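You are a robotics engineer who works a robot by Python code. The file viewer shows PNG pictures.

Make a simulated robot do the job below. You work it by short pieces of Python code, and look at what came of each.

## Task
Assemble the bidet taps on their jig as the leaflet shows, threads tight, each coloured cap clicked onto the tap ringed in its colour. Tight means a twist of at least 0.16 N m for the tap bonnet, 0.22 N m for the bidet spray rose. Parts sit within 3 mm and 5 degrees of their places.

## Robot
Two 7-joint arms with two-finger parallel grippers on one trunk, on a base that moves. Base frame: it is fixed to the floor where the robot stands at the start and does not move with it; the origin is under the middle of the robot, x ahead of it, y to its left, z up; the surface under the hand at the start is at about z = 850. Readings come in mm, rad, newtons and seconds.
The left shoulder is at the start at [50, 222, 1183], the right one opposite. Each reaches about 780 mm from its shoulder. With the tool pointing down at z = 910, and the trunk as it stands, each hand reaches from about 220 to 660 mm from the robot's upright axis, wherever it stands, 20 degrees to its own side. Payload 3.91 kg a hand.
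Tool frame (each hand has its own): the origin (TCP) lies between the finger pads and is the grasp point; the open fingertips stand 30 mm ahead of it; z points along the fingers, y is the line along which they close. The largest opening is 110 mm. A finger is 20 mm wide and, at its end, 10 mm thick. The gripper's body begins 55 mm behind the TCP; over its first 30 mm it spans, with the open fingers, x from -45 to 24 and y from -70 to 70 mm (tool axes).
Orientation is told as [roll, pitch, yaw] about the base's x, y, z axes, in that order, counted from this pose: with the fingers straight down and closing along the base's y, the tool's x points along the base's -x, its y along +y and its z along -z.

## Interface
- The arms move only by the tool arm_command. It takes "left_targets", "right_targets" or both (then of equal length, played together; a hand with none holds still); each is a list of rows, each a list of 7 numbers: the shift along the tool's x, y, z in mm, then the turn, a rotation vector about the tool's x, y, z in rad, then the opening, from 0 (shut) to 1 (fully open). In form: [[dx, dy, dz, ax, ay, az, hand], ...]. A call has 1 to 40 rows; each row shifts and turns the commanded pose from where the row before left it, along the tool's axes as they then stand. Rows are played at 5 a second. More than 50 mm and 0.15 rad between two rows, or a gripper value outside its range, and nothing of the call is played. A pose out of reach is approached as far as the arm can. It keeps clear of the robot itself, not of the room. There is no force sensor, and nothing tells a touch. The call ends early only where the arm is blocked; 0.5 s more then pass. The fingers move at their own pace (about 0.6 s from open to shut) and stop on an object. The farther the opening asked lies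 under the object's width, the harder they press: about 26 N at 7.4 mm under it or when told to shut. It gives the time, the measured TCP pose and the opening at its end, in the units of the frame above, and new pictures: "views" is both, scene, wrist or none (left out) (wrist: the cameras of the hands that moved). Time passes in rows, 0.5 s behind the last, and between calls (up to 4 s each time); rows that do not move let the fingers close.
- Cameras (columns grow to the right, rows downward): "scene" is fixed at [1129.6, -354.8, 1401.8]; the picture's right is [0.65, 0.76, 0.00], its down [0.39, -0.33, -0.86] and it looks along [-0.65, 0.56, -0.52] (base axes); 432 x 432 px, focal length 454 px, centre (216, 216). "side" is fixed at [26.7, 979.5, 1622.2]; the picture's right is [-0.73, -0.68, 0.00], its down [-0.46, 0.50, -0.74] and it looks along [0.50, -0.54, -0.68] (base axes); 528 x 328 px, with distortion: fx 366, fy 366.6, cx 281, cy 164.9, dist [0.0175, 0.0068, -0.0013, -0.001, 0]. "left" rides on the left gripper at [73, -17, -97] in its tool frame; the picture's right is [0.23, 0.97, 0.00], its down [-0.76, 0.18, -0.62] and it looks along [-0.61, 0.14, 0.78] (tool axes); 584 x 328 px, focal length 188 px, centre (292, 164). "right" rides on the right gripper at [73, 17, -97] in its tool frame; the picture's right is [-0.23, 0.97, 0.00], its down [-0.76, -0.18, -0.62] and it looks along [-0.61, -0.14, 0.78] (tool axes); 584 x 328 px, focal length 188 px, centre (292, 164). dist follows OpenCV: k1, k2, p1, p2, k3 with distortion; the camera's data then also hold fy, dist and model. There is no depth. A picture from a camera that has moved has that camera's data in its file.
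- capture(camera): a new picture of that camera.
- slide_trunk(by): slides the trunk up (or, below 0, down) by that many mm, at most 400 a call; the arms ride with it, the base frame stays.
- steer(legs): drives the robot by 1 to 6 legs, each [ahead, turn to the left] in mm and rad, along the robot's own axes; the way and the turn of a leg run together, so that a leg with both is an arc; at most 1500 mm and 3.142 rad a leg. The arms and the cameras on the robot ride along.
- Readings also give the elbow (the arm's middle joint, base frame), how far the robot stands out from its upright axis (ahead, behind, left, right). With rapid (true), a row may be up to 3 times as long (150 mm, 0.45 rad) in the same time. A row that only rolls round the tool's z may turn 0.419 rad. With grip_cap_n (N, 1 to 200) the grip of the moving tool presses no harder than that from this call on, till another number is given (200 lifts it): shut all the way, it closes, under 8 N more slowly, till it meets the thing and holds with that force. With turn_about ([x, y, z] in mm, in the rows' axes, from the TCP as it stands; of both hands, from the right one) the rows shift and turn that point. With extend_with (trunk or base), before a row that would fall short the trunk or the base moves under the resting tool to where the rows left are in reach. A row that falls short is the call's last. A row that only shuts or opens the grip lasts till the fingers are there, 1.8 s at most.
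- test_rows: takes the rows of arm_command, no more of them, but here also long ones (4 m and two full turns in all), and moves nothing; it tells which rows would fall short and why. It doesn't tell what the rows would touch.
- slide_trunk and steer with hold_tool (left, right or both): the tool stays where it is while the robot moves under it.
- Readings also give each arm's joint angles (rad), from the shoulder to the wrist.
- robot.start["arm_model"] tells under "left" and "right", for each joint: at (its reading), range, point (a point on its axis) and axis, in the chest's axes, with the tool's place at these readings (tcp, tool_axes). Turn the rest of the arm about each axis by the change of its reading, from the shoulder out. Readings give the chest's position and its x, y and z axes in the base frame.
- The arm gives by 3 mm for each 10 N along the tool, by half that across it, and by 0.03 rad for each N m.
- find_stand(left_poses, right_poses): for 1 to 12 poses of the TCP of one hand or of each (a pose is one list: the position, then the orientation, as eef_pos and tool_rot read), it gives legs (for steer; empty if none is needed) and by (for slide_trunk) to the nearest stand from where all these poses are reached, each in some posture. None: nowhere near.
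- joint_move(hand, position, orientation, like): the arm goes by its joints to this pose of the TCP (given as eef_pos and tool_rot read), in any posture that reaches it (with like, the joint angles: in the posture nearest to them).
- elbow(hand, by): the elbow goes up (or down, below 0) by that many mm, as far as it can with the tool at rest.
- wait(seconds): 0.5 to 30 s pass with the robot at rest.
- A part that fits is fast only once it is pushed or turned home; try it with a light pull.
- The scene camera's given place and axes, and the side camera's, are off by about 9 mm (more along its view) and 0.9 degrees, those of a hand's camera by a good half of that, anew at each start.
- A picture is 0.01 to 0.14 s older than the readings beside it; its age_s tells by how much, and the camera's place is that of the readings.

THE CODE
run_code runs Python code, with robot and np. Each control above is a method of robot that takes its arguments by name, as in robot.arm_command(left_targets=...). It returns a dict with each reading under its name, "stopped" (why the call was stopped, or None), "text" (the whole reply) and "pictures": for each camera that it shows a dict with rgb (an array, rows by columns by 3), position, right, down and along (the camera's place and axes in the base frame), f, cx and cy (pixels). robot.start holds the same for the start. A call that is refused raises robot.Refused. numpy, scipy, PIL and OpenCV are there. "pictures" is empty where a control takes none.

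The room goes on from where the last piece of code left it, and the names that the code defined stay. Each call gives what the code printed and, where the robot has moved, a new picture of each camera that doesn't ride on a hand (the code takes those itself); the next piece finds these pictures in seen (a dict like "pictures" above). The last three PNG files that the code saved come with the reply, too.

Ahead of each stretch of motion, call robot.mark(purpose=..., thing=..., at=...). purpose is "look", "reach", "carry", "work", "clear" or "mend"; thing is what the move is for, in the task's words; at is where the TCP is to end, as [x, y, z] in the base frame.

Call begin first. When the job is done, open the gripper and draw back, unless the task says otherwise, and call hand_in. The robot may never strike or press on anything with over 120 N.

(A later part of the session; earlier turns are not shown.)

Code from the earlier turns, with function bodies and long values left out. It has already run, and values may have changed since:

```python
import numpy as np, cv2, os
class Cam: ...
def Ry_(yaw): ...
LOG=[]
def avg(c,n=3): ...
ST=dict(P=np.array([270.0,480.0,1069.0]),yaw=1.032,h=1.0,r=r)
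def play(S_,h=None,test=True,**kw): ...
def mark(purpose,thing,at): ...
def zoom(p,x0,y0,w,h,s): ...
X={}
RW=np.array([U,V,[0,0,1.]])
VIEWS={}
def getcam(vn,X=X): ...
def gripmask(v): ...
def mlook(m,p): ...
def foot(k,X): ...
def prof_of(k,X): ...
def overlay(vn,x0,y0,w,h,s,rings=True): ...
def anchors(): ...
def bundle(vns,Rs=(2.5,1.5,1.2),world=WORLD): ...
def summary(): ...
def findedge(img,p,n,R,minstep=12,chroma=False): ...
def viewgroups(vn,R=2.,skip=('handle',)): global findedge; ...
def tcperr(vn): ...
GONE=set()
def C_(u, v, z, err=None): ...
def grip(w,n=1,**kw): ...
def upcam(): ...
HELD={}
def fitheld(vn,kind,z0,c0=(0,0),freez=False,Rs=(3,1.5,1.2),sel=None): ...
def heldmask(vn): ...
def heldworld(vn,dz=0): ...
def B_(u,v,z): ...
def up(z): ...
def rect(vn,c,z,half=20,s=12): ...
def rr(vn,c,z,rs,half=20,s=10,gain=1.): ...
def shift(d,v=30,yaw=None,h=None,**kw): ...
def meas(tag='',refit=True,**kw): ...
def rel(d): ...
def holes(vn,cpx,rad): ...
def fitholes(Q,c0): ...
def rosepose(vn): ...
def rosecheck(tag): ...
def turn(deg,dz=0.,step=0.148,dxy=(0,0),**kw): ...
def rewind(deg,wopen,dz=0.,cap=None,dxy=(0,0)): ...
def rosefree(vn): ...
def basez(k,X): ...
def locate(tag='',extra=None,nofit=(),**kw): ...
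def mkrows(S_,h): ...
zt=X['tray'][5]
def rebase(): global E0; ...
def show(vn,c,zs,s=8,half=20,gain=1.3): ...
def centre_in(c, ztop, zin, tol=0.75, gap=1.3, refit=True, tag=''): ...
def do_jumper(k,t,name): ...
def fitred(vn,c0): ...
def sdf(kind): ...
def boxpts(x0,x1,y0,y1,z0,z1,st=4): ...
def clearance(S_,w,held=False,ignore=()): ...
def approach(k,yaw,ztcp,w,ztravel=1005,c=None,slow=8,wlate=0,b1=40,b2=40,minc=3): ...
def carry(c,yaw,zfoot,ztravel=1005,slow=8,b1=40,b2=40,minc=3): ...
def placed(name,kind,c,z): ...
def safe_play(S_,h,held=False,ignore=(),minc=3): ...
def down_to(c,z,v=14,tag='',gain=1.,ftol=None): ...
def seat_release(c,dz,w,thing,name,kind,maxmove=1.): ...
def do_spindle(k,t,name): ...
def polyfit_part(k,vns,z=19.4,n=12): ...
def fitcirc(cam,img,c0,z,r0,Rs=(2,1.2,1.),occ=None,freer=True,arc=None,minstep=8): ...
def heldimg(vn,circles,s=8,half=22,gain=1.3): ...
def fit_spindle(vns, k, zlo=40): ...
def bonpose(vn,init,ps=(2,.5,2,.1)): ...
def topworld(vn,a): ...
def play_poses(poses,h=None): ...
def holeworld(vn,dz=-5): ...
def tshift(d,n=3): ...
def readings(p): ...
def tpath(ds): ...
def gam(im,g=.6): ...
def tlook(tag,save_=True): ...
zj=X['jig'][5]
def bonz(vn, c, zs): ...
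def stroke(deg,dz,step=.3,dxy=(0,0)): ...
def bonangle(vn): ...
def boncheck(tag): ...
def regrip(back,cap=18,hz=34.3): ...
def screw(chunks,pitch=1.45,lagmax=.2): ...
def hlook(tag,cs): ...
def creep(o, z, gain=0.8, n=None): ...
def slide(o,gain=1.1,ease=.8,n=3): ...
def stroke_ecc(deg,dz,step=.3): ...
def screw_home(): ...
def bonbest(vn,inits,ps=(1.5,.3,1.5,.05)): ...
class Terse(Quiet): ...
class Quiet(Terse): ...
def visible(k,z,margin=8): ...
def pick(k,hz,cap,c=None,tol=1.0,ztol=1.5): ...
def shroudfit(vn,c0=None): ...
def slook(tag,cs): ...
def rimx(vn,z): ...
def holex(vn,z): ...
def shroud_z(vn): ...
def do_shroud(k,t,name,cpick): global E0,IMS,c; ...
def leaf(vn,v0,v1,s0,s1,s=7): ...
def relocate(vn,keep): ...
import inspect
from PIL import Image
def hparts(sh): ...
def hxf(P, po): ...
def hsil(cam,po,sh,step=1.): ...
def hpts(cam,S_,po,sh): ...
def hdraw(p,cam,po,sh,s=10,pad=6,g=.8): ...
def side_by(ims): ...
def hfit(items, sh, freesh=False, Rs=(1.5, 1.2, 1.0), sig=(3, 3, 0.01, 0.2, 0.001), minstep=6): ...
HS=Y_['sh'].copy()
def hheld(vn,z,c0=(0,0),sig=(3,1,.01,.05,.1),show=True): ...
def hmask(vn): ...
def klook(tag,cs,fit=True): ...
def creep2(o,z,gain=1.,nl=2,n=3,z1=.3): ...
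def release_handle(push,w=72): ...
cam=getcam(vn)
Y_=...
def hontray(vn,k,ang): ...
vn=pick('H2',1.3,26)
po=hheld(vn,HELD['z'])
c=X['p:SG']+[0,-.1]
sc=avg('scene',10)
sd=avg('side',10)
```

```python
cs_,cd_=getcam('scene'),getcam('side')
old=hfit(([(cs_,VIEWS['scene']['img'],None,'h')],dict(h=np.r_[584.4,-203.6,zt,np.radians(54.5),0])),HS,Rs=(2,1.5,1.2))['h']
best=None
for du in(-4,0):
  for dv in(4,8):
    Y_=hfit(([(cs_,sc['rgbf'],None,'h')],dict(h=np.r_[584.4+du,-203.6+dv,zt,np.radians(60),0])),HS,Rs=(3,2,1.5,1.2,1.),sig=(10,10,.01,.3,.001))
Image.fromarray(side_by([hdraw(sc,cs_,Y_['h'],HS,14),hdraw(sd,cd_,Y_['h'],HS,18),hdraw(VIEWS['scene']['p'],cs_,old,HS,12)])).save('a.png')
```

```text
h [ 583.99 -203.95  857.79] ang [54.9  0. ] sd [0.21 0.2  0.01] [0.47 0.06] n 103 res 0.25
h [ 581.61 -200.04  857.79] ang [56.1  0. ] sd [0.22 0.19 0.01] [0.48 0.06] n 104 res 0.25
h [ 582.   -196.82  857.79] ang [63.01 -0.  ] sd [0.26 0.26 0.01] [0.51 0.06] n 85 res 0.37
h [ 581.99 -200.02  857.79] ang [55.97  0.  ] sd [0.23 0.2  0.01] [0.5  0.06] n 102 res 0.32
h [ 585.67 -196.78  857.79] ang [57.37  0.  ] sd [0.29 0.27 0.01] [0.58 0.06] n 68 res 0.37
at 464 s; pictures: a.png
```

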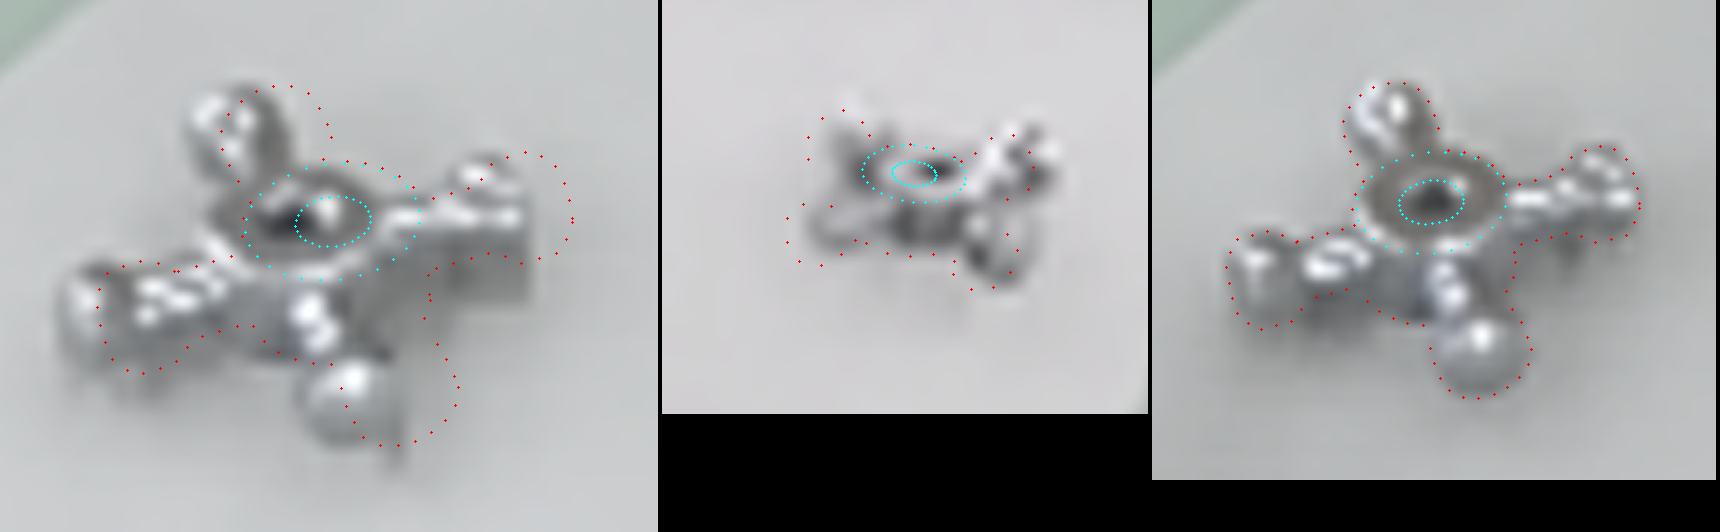

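```python
it=[(cs_,sc['rgbf'],None,'h'),(cd_,sd['rgbf'],None,'h')]
Y0=hfit((it,dict(h=np.r_[581.8,-200.,zt,np.radians(56),0])),HS,Rs=(1.5,1.2,1.),sig=(10,10,.01,.3,.001))
Y1=hfit((it,dict(h=np.r_[584.,-202.,zt+2,np.radians(56),0])),HS,Rs=(1.5,1.2,1.,1.),sig=(10,10,5,.3,.1))
Y2=hfit(([(cs_,VIEWS['scene']['img'],None,'h'),(cd_,VIEWS['side']['img'],None,'h')],dict(h=np.r_[584.,-203.,zt,np.radians(55),0])),HS,Rs=(1.5,1.2,1.,1.),sig=(10,10,5,.3,.1))
Image.fromarray(side_by([hdraw(sc,cs_,Y0['h'],HS,14),hdraw(sd,cd_,Y0['h'],HS,18),hdraw(VIEWS['side']['p'],cd_,old,HS,18)])).save('a.png')
Image.fromarray(side_by([hdraw(sc,cs_,Y1['h'],HS,14),hdraw(sd,cd_,Y1['h'],HS,18)])).save('b.png')
```

```text
h [ 581.74 -200.06  857.79] ang [56.  0.] sd [0.21 0.19 0.01] [0.46 0.06] n 104 res 0.27
h [ 581.74 -200.06  857.79] ang [56.  0.] sd [0.21 0.19 0.01] [0.46 0.06] n 44 res 0.2
h [ 581.72 -200.04  857.84] ang [56.06  0.67] sd [0.31 0.32 0.37] [0.49 0.96] n 106 res 0.24
h [ 581.72 -200.04  857.84] ang [56.06  0.67] sd [0.31 0.32 0.37] [0.49 0.96] n 45 res 0.22
h [ 583.77 -203.91  857.83] ang [55.15  1.47] sd [0.3  0.31 0.35] [0.48 0.92] n 102 res 0.19
h [ 583.77 -203.91  857.83] ang [55.15  1.47] sd [0.3  0.31 0.35] [0.48 0.92] n 50 res 0.19
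at 464 s; pictures: a.png, b.png
```

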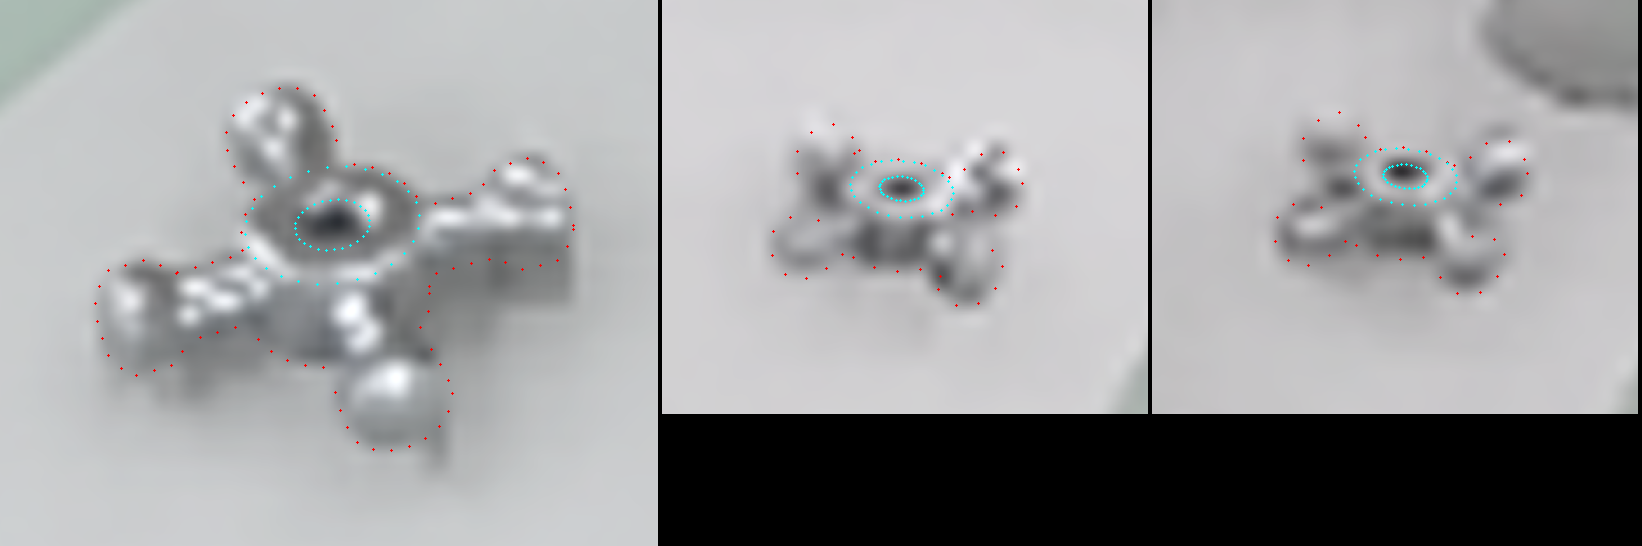

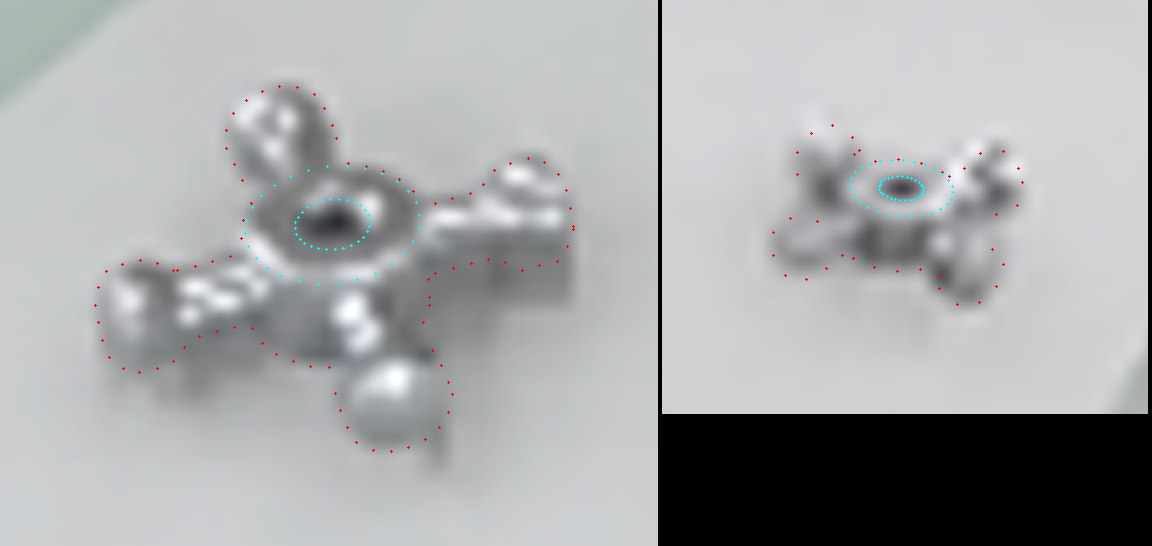

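```python
GONE.discard('H2');X['p:H2']=np.array([582.1,-199.6])
mark('mend','cross handle',B_(*X['p:H2'],zt+30.6))
approach('H2',-34.3,zt+31+15,72,ztravel=1015,b1=12,wlate=8)
vn=locate('H2 hover again')
po=hontray(vn,'H2',55.7)
```

```text
clear {'SG': 9.0, 'H2': 9.1}
t 468.4 cmd [ 582.1  -199.6   903.79] -34.3 err(uvz) [-2.26 -0.02 -0.09] rot [-0.04 -0.11  0.06] w 72.1 q [1.297, 2.182, -1.801, 1.885, 1.585, -1.091, 1.042] chest z 1188.5 
r226 H2 hover again tcp [ 580.57 -199.08  903.27] err [-1.53  0.52 -0.52] tilt [-0.03 -0.07  0.04] vs read [ 0.22  0.14 -0.34] sd [0.09 0.59 0.28] res 0.05 ['tray0', 'tray1', 'tray2']
h [ 582.03 -199.57  857.79] ang [56.04 -0.  ] sd [0.05 0.05 0.01] [0.14 0.06] n 240 res 0.24
at 468 s; pictures: scene, side, a.png
```

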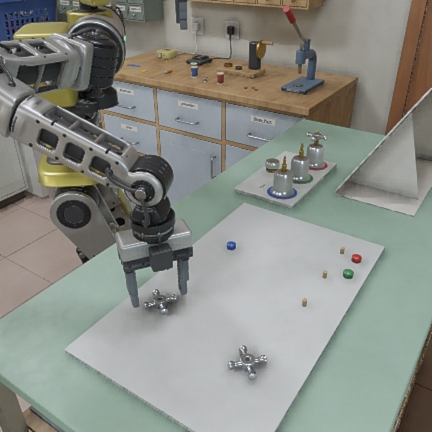

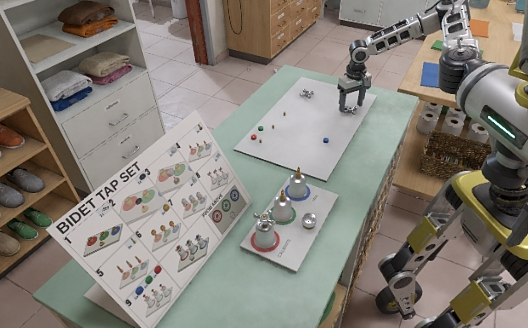

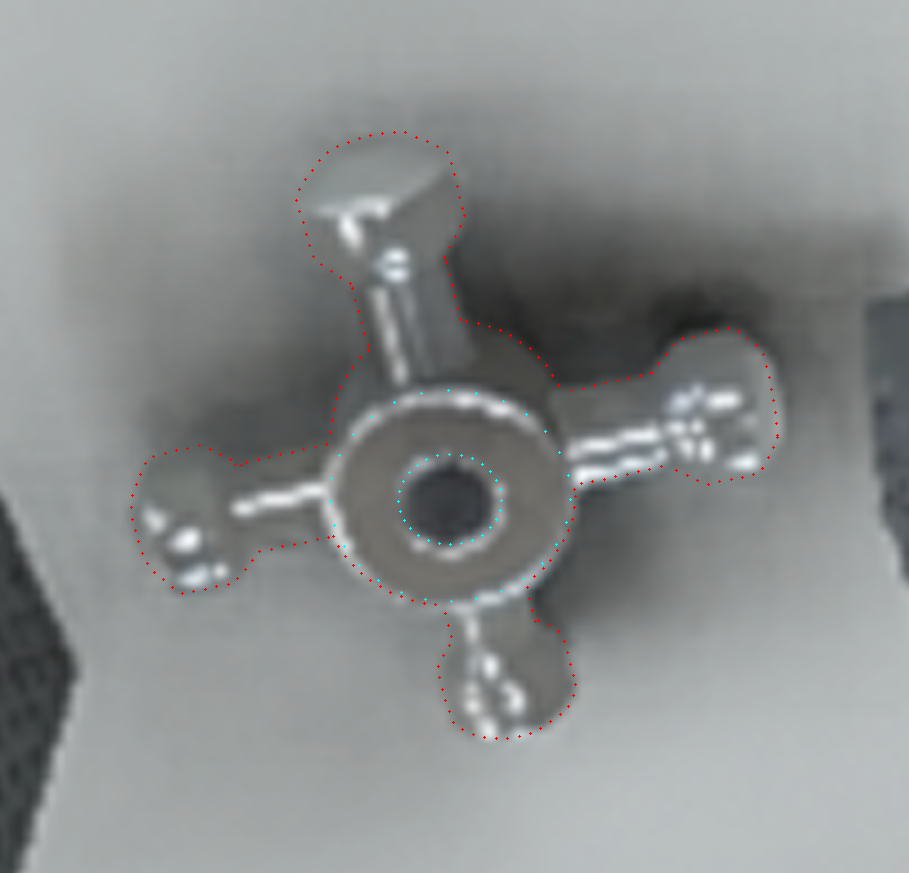

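```python
p=avg('right',10)
def hz_(vn,cxy,p=None,half=22,s=16,g=.7):
    q=getcam(vn).proj(np.r_[cxy,zt+10][None])[0]
    return gam(zoom(p or VIEWS[vn]['p'],q[0]-half,q[1]-half,2*half,2*half,s),g)
Image.fromarray(side_by([hz_('r222',[584.33,-203.23],s=12),hz_('r226',[582.03,-199.57],p,s=12),hz_('r212',[608.9,-79.5],s=12)])).save('a.png')
Image.fromarray(side_by([hz_('r222',[584.33,-203.23],half=45,s=9),hz_('r226',[582.03,-199.57],p,half=45,s=9)])).save('b.png')
q=cs_.proj(np.array([[584,-203.9,zt+8],[581.7,-200,zt+8],[771.5,-229.5,zt+8],[609,-79.4,zt+8]]))
Image.fromarray(side_by([gam(zoom(P_,a[0]-20,a[1]-16,40,32,11),.8) for P_,a in zip([VIEWS['scene']['p'],sc,sc,VIEWS['scene']['p']],q)])).save('c.png')
```

```text
at 468 s; pictures: a.png, b.png, c.png
```

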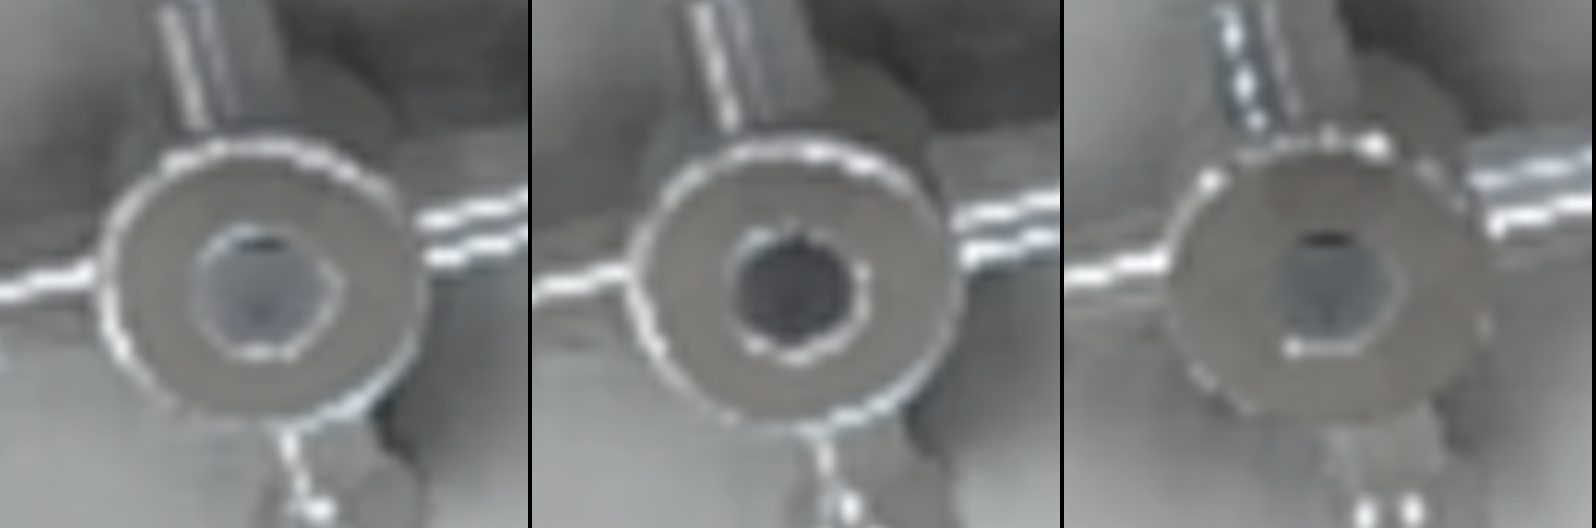

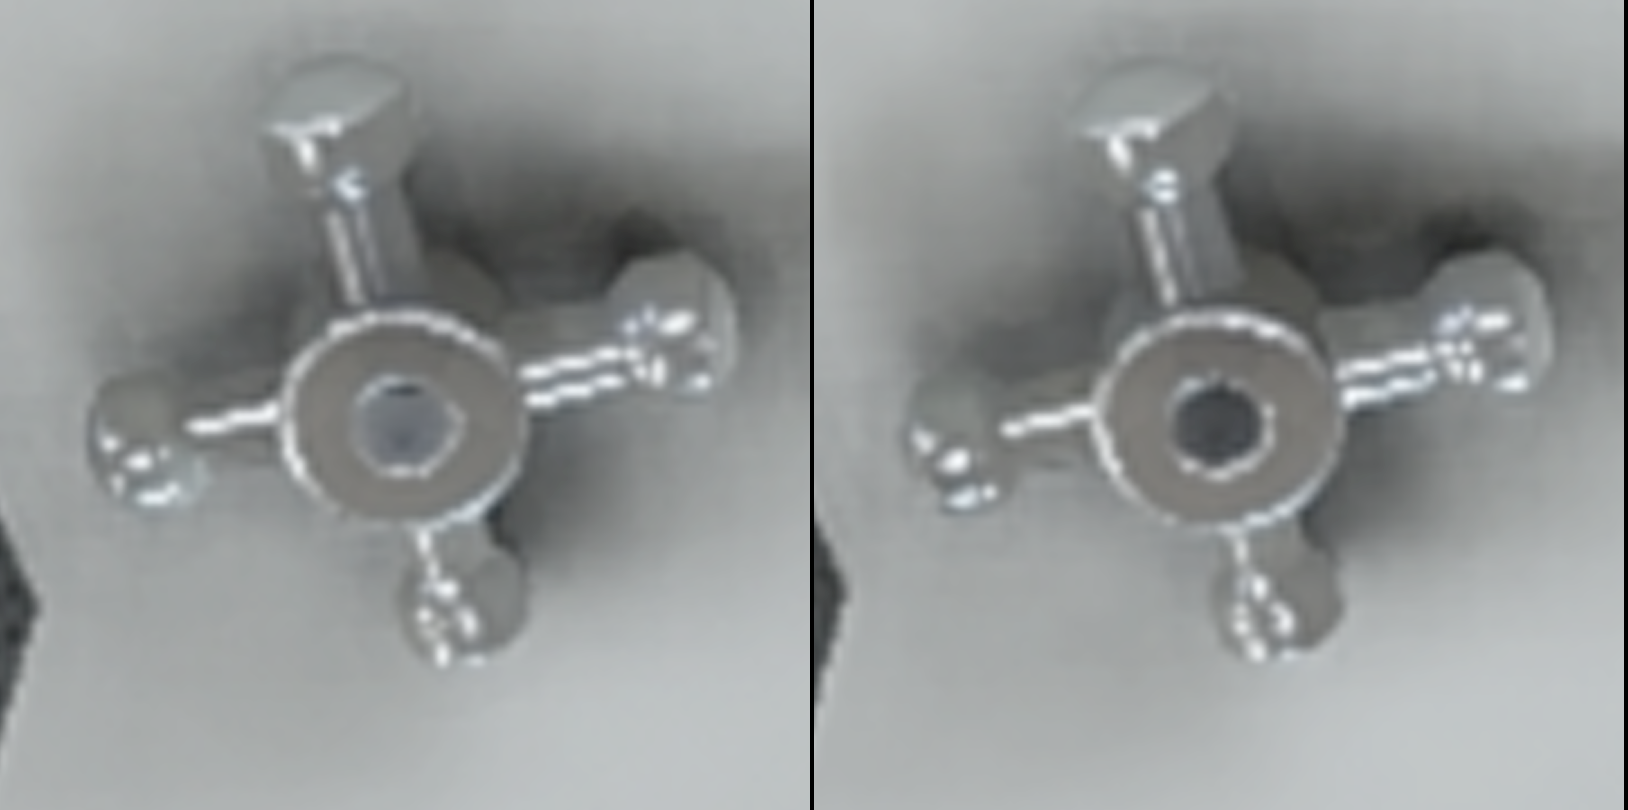

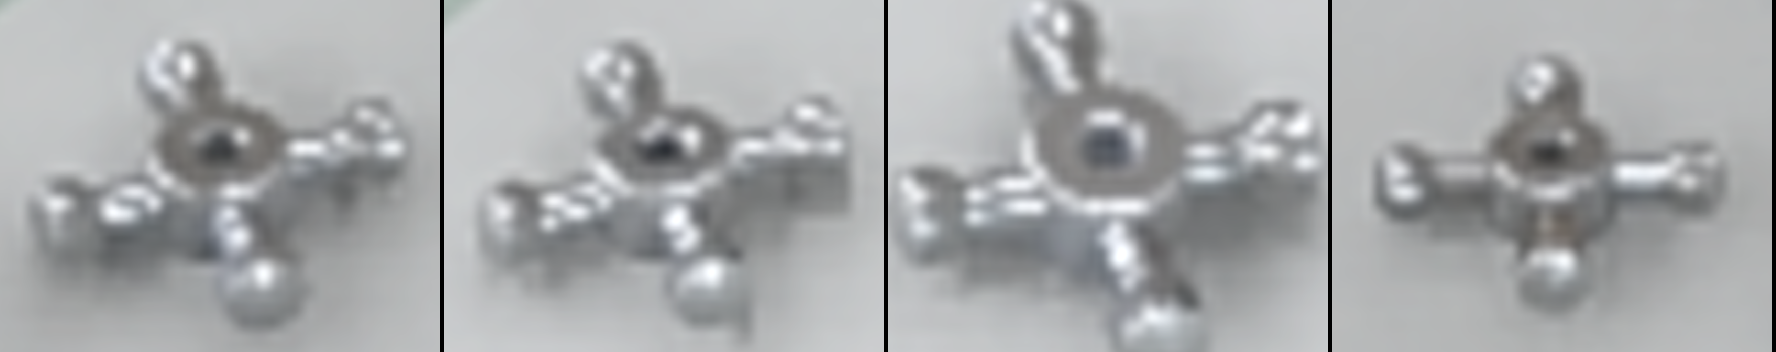

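```python
X['p:H2']=po[:2]+RW[:2,:2]@Ry_(ST['yaw'])[:2,:2]@np.array([.15,0])
vn=pick('H2',.4,18,ztol=.8)
po=hheld(vn,HELD['z']);print(HELD)
pa=LOG[-1]
shift([0,0,14],35)
vn=locate('H2 lifted',extra=hmask);po2=hheld(vn,HELD['z'],po[:2])
Image.fromarray(side_by([gam(zoom(pa,235,95,115,85,7),.7),gam(zoom(LOG[-1],235,95,115,85,7),.7)])).save('a.png')
```

```text
OFF [-1.33  0.4  15.08]
t 469.3 cmd [ 582.9  -199.84  888.7 ] -34.3 err(uvz) [-1.26  1.08 -0.1 ] rot [0.   0.   0.18] w 71.7 q [1.299, 2.15, -1.847, 1.864, 1.573, -1.045, 1.049] chest z 1188.6 
r227 H2 down tcp [ 582.05 -198.19  888.58] err [-0.84  1.65 -0.13] tilt [-0.05 -0.01  0.11] vs read [-0.16 -0.25  0.08] sd [0.08 0.61 0.27] res 0.07 ['tray0', 'tray1', 'tray2']
OFF [0.15 1.29 0.39]
t 469.6 cmd [ 582.78 -200.88  888.39] -34.3 err(uvz) [-2.04  1.12  0.01] rot [-0.04 -0.11  0.06] w 71.7 q [1.299, 2.154, -1.848, 1.862, 1.574, -1.044, 1.045] chest z 1188.5 
t 471.9 cmd [ 582.78 -200.88  888.39] -34.3 err(uvz) [-1.41  1.15 -0.39] rot [ 0.02 -0.13  0.06] w 58.3 q [1.299, 2.154, -1.848, 1.859, 1.578, -1.042, 1.04] chest z 1188.6 
r228 H2 gripped tcp [ 582.17 -200.24  888.61] err [-0.61  0.64  0.21] tilt [-0.02 -0.06  0.07] vs read [-0.06 -0.43 -0.14] sd [0.08 0.61 0.27] res 0.07 ['tray0', 'tray1', 'tray2']
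h [  0.35   0.06 -30.82] ang [ 0.24 -0.39] sd [0.05 0.05 0.01] [0.13 0.44] n 235 res 0.25
{'kind': 'handle', 'c': array([0., 0.]), 'z': np.float64(-30.818378400093025)}
t 473.0 cmd [ 582.78 -200.88  902.39] -34.3 err(uvz) [-1.28 -1.38 -3.39] rot [0.   0.   0.06] w 58.4 q [1.29, 2.175, -1.808, 1.871, 1.592, -1.075, 1.03] chest z 1188.5 
r229 H2 lifted tcp [ 581.87 -201.95  900.04] err [-0.9  -1.07 -2.35] tilt [-0.   -0.07  0.08] vs read [ 0.2  -0.37  0.4 ] sd [0.09 0.57 0.28] res 0.06 ['tray0', 'tray1', 'tray2']
h [  0.39  -0.02 -30.82] ang [ 0.09 -0.08] sd [0.05 0.05 0.01] [0.12 0.42] n 236 res 0.24
at 473 s; pictures: scene, side, a.png
```

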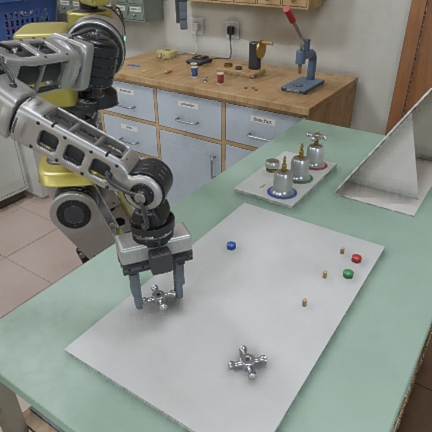

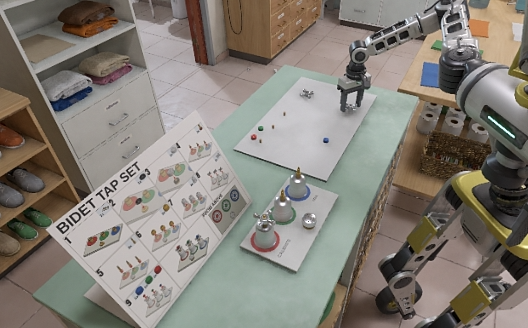

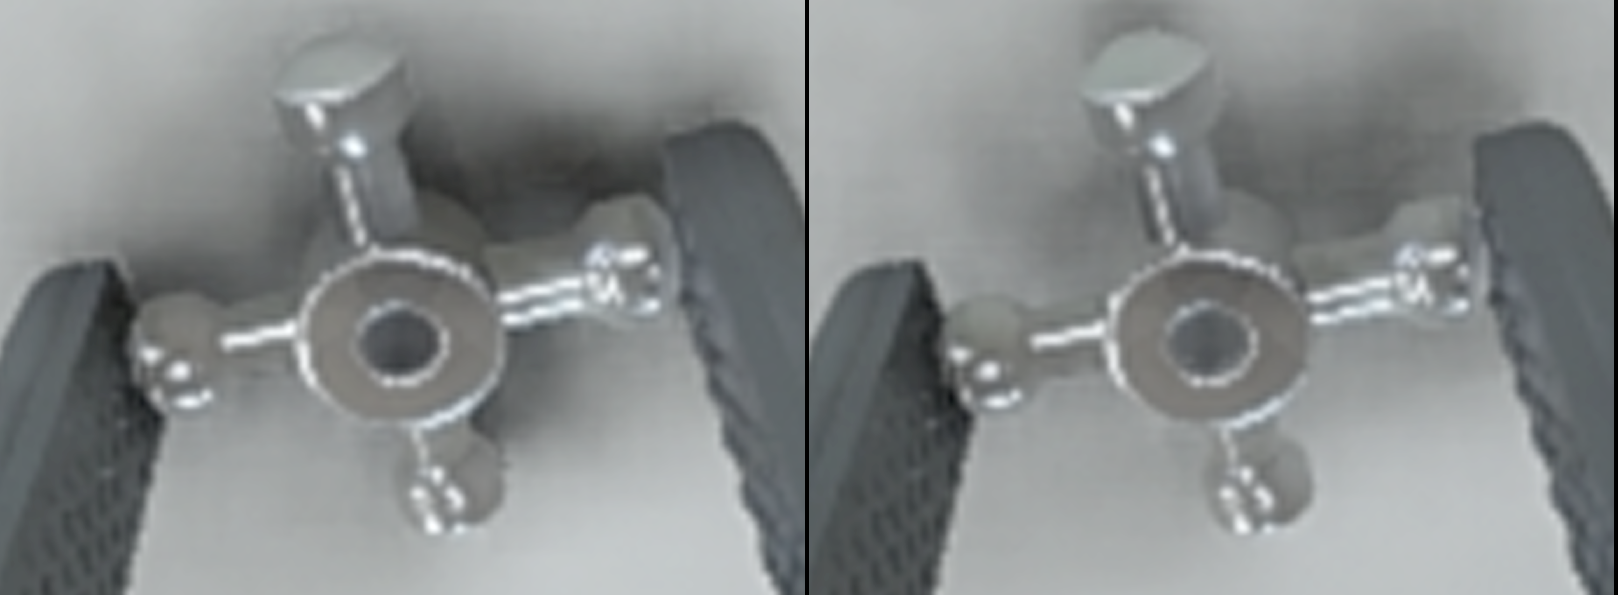

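```python
HELD['c']=np.array([.45,0.])
c=X['p:SG']+[0,-.1];IMS=[]
mark('carry','cross handle',B_(*c,zj+74+31))
carry(c,-.2,zj+95.4+8,ztravel=1018,b1=90,b2=14)
o=klook('H2 over green',c)
```

```text
clear {}
t 477.9 cmd [575.85 363.32 998.07] -0.2 err(uvz) [-2.85  0.27 -1.37] rot [-0.05 -0.25 -0.  ] w 58.4 q [1.372, 0.538, -1.244, 1.405, 1.358, -1.761, 1.585] chest z 1182.3 
r230 H2 over green tcp [573.67 362.81 996.85] err [-2.18 -0.51 -1.22] tilt [-0.06 -0.27  0.02] vs read [0.74 0.1  0.25] sd [0.13 0.08 0.11] res 0.09 ['cB', 'tray1', 'tray2', 'jig1', 'jig2', 'jig3', 'ringB', 'ringG', 'ringR']
h [  0.36   0.14 -30.82] ang [ 0.25 -0.65] sd [0.05 0.05 0.01] [0.12 0.41] n 262 res 0.23
OFF [ -2.04  -0.54 102.18]
at 478 s; pictures: scene, side, a.png, b.png
```

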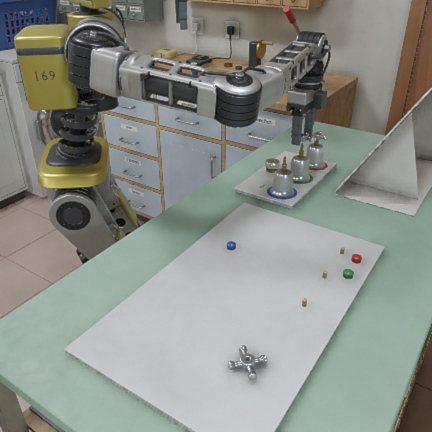

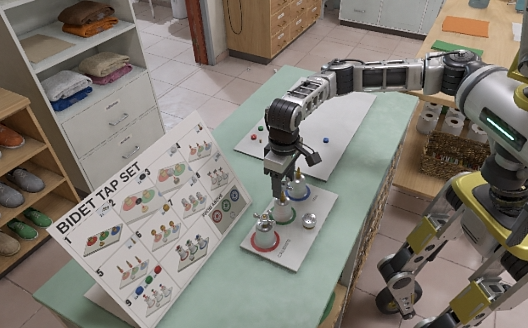

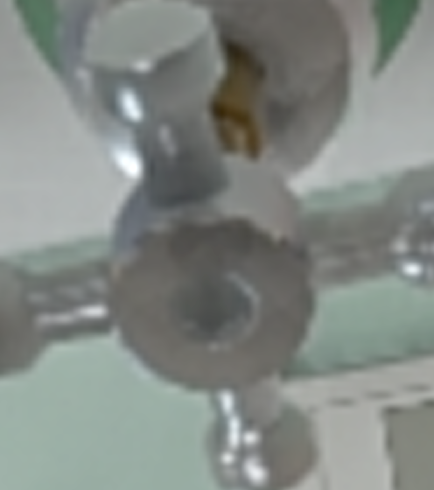

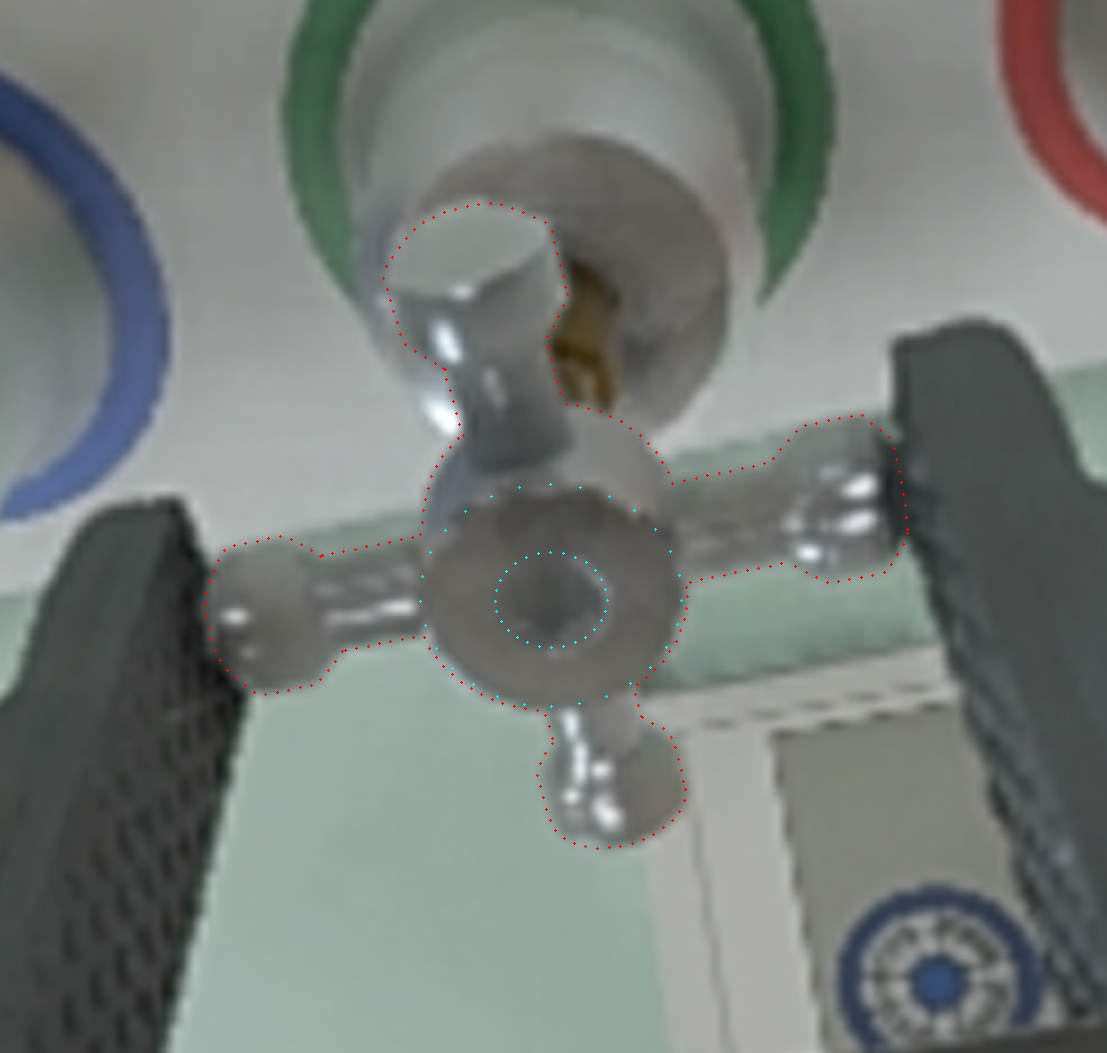

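```python
creep(o,91.2,.7)
o=klook('H2 on tip',c)
```

```text
t 479.5 cmd [577.28 363.7  987.09] -0.2 err(uvz) [-2.12  1.68 -1.39] rot [-0.05 -0.25 -0.  ] w 58.4 q [1.356, 0.531, -1.251, 1.388, 1.344, -1.742, 1.574] chest z 1182.3 
r231 H2 on tip tcp [575.72 364.99 986.44] err [-1.55  1.29 -0.65] tilt [-0.08 -0.25 -0.03] vs read [0.75 0.44 0.21] sd [0.12 0.07 0.11] res 0.1 ['cB', 'tray1', 'tray2', 'jig0', 'jig1', 'jig2', 'jig3', 'ringB', 'ringG', 'ringR']
h [  0.29   0.09 -30.82] ang [ 0.14 -0.48] sd [0.05 0.05 0.01] [0.12 0.41] n 263 res 0.22
OFF [ 0.01  1.62 91.77]
at 480 s; pictures: scene, side, a.png, b.png
```

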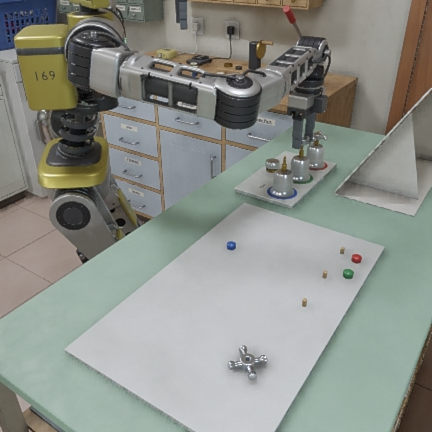

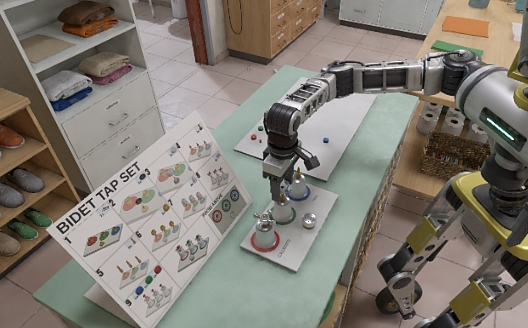

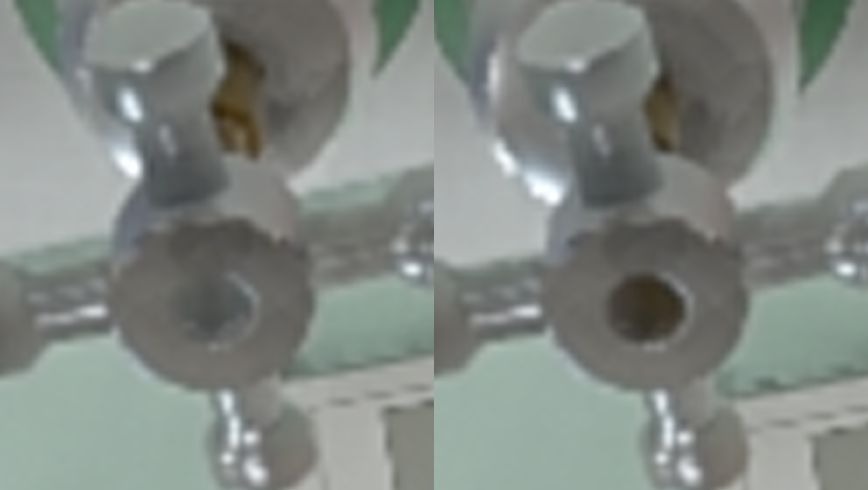

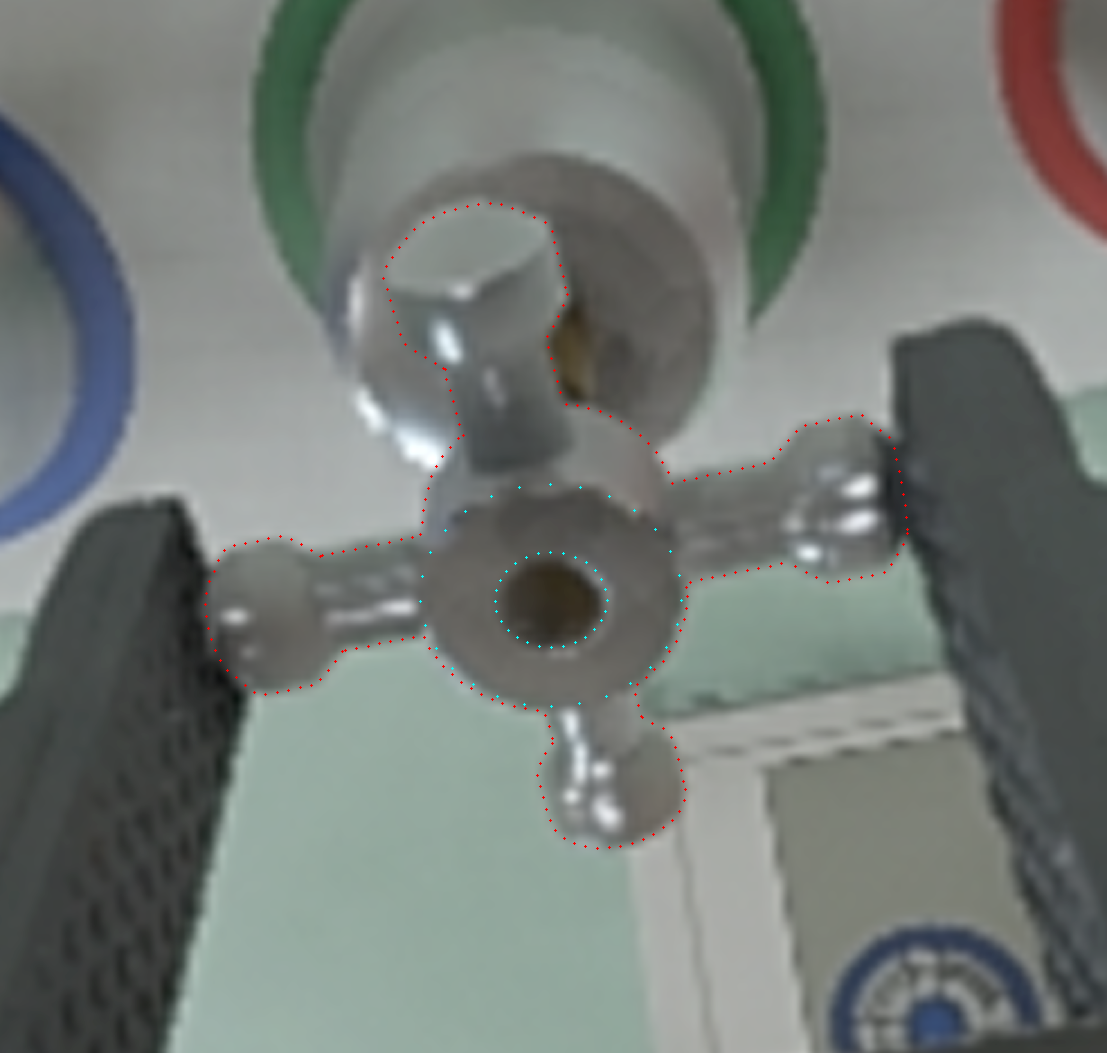

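```python
creep(o,89.7,.8)
o=klook('H2 above step',c)
if np.hypot(*o[:2])<.55:
    creep2(o,84.5,.5,nl=1,n=3)
    o=klook('H2 on step',c)
```

```text
t 480.3 cmd [577.27 362.4  985.01] -0.2 err(uvz) [-0.86  1.49 -0.91] rot [-0.05 -0.25 -0.  ] w 58.4 q [1.351, 0.534, -1.251, 1.389, 1.342, -1.738, 1.571] chest z 1182.3 
r232 H2 above step tcp [576.7  363.75 984.54] err [-0.58  1.35 -0.47] tilt [-0.1  -0.21 -0.02] vs read [ 0.39 -0.07  0.44] sd [0.12 0.07 0.1 ] res 0.09 ['cB', 'tray1', 'tray2', 'jig1', 'jig2', 'jig3', 'ringB', 'ringG', 'ringR']
h [  0.29   0.09 -30.82] ang [ 0.17 -0.49] sd [0.04 0.05 0.01] [0.12 0.42] n 256 res 0.2
OFF [ 0.96  0.37 89.87]
at 480 s; pictures: scene, side, a.png, b.png
```

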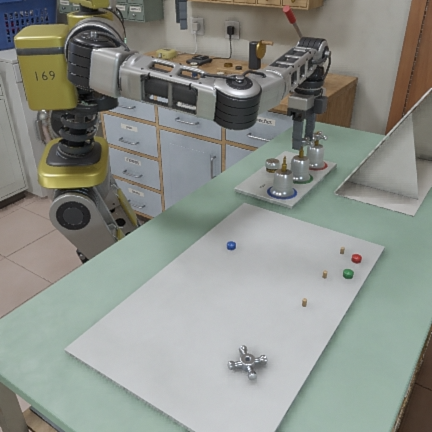

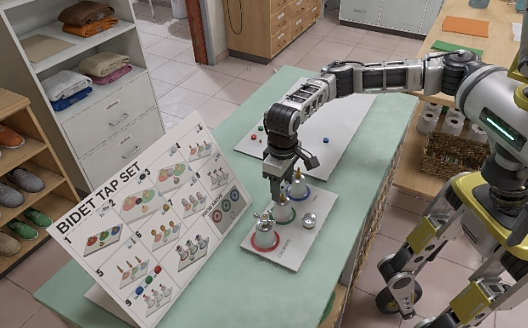

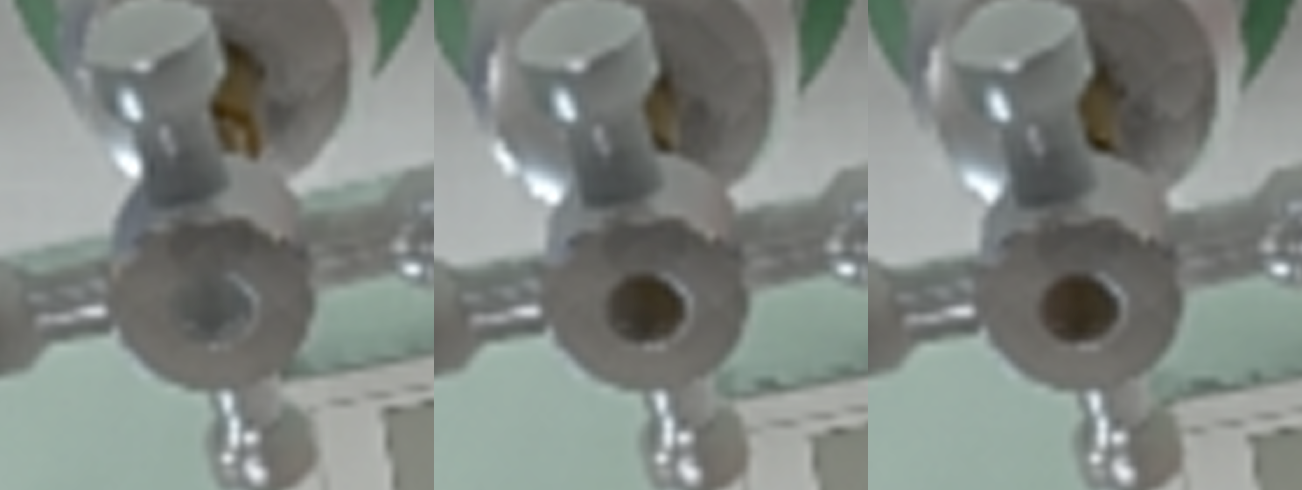

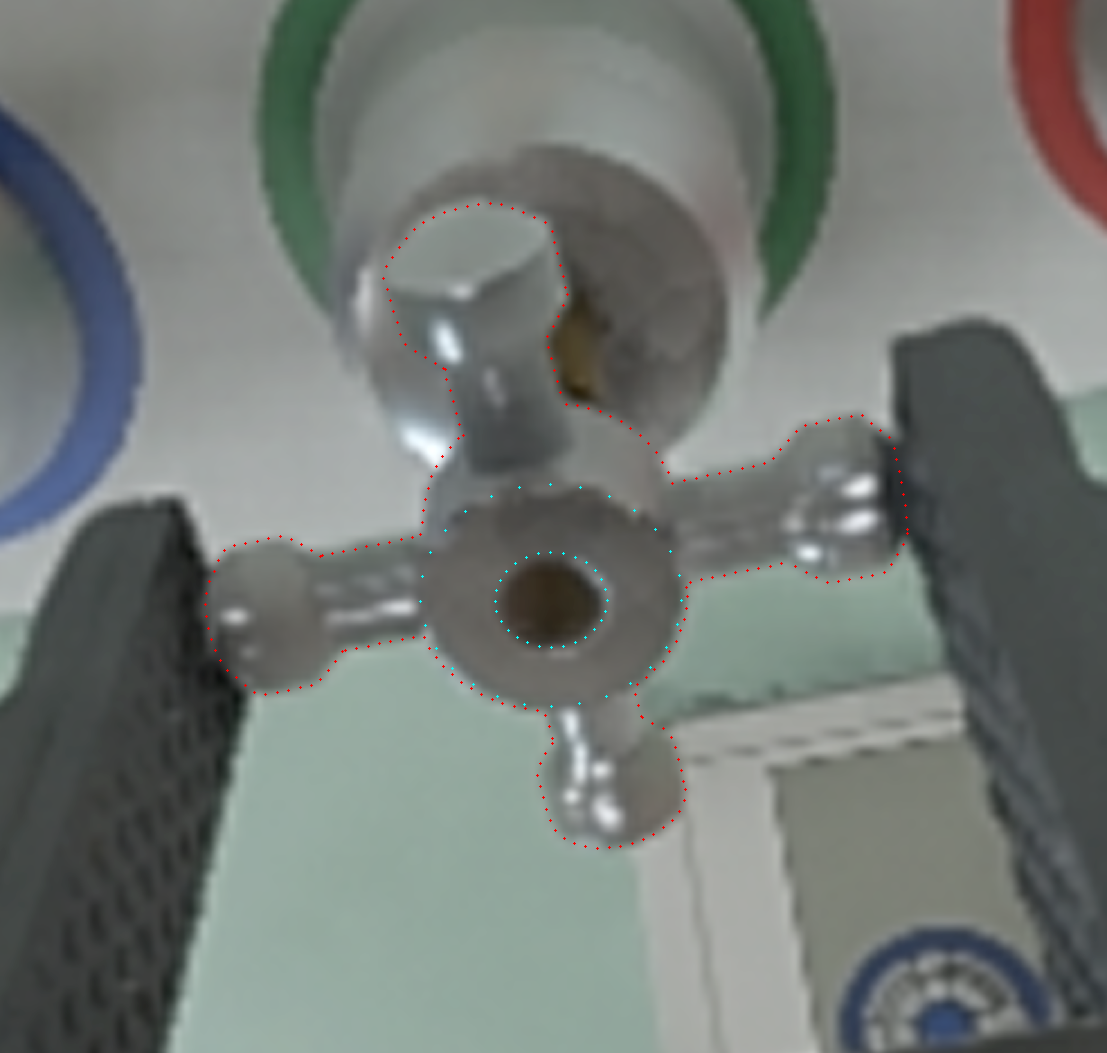

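```python
creep2(o,85.,.7)
o=klook('H2 on step',c)
if o[2]<86.3:
    creep(o,70.8,.4)
    o=klook('H2 seat',c)
```

```text
t 481.8 cmd [576.6  362.14 980.14] -0.2 err(uvz) [-1.69  1.23 -2.54] rot [-0.05 -0.25 -0.  ] w 58.4 q [1.34, 0.536, -1.253, 1.395, 1.335, -1.73, 1.574] chest z 1182.3 
r233 H2 on step tcp [575.75 363.21 978.93] err [-0.86  1.07 -1.21] tilt [-0.08 -0.22 -0.01] vs read [1.04 0.12 0.71] sd [0.11 0.07 0.1 ] res 0.09 ['cB', 'tray1', 'tray2', 'jig1', 'jig2', 'jig3', 'ringB', 'ringG', 'ringR']
h [  0.39   0.08 -30.82] ang [ 0.11 -0.81] sd [0.05 0.05 0.01] [0.12 0.44] n 255 res 0.22
OFF [ 0.01 -0.16 84.26]
t 483.3 cmd [576.6  362.21 966.67] -0.2 err(uvz) [-1.89  0.81  3.33] rot [ 0.1  -0.15 -0.06] w 58.4 q [1.328, 0.541, -1.278, 1.396, 1.332, -1.695, 1.576] chest z 1185.2 
r234 H2 seat tcp [575.21 362.94 969.15] err [-1.39  0.74  2.48] tilt [ 0.07 -0.31 -0.04] vs read [ 0.05 -0.59  0.11] sd [0.1  0.06 0.09] res 0.1 ['cB', 'tray1', 'tray2', 'jig1', 'jig2', 'jig3', 'ringB', 'ringG', 'ringR']
h [  0.33   0.07 -30.82] ang [ 0.17 -0.69] sd [0.05 0.05 0.01] [0.12 0.44] n 255 res 0.25
OFF [-0.48 -0.35 74.49]
at 483 s; pictures: scene, side, a.png, b.png
```

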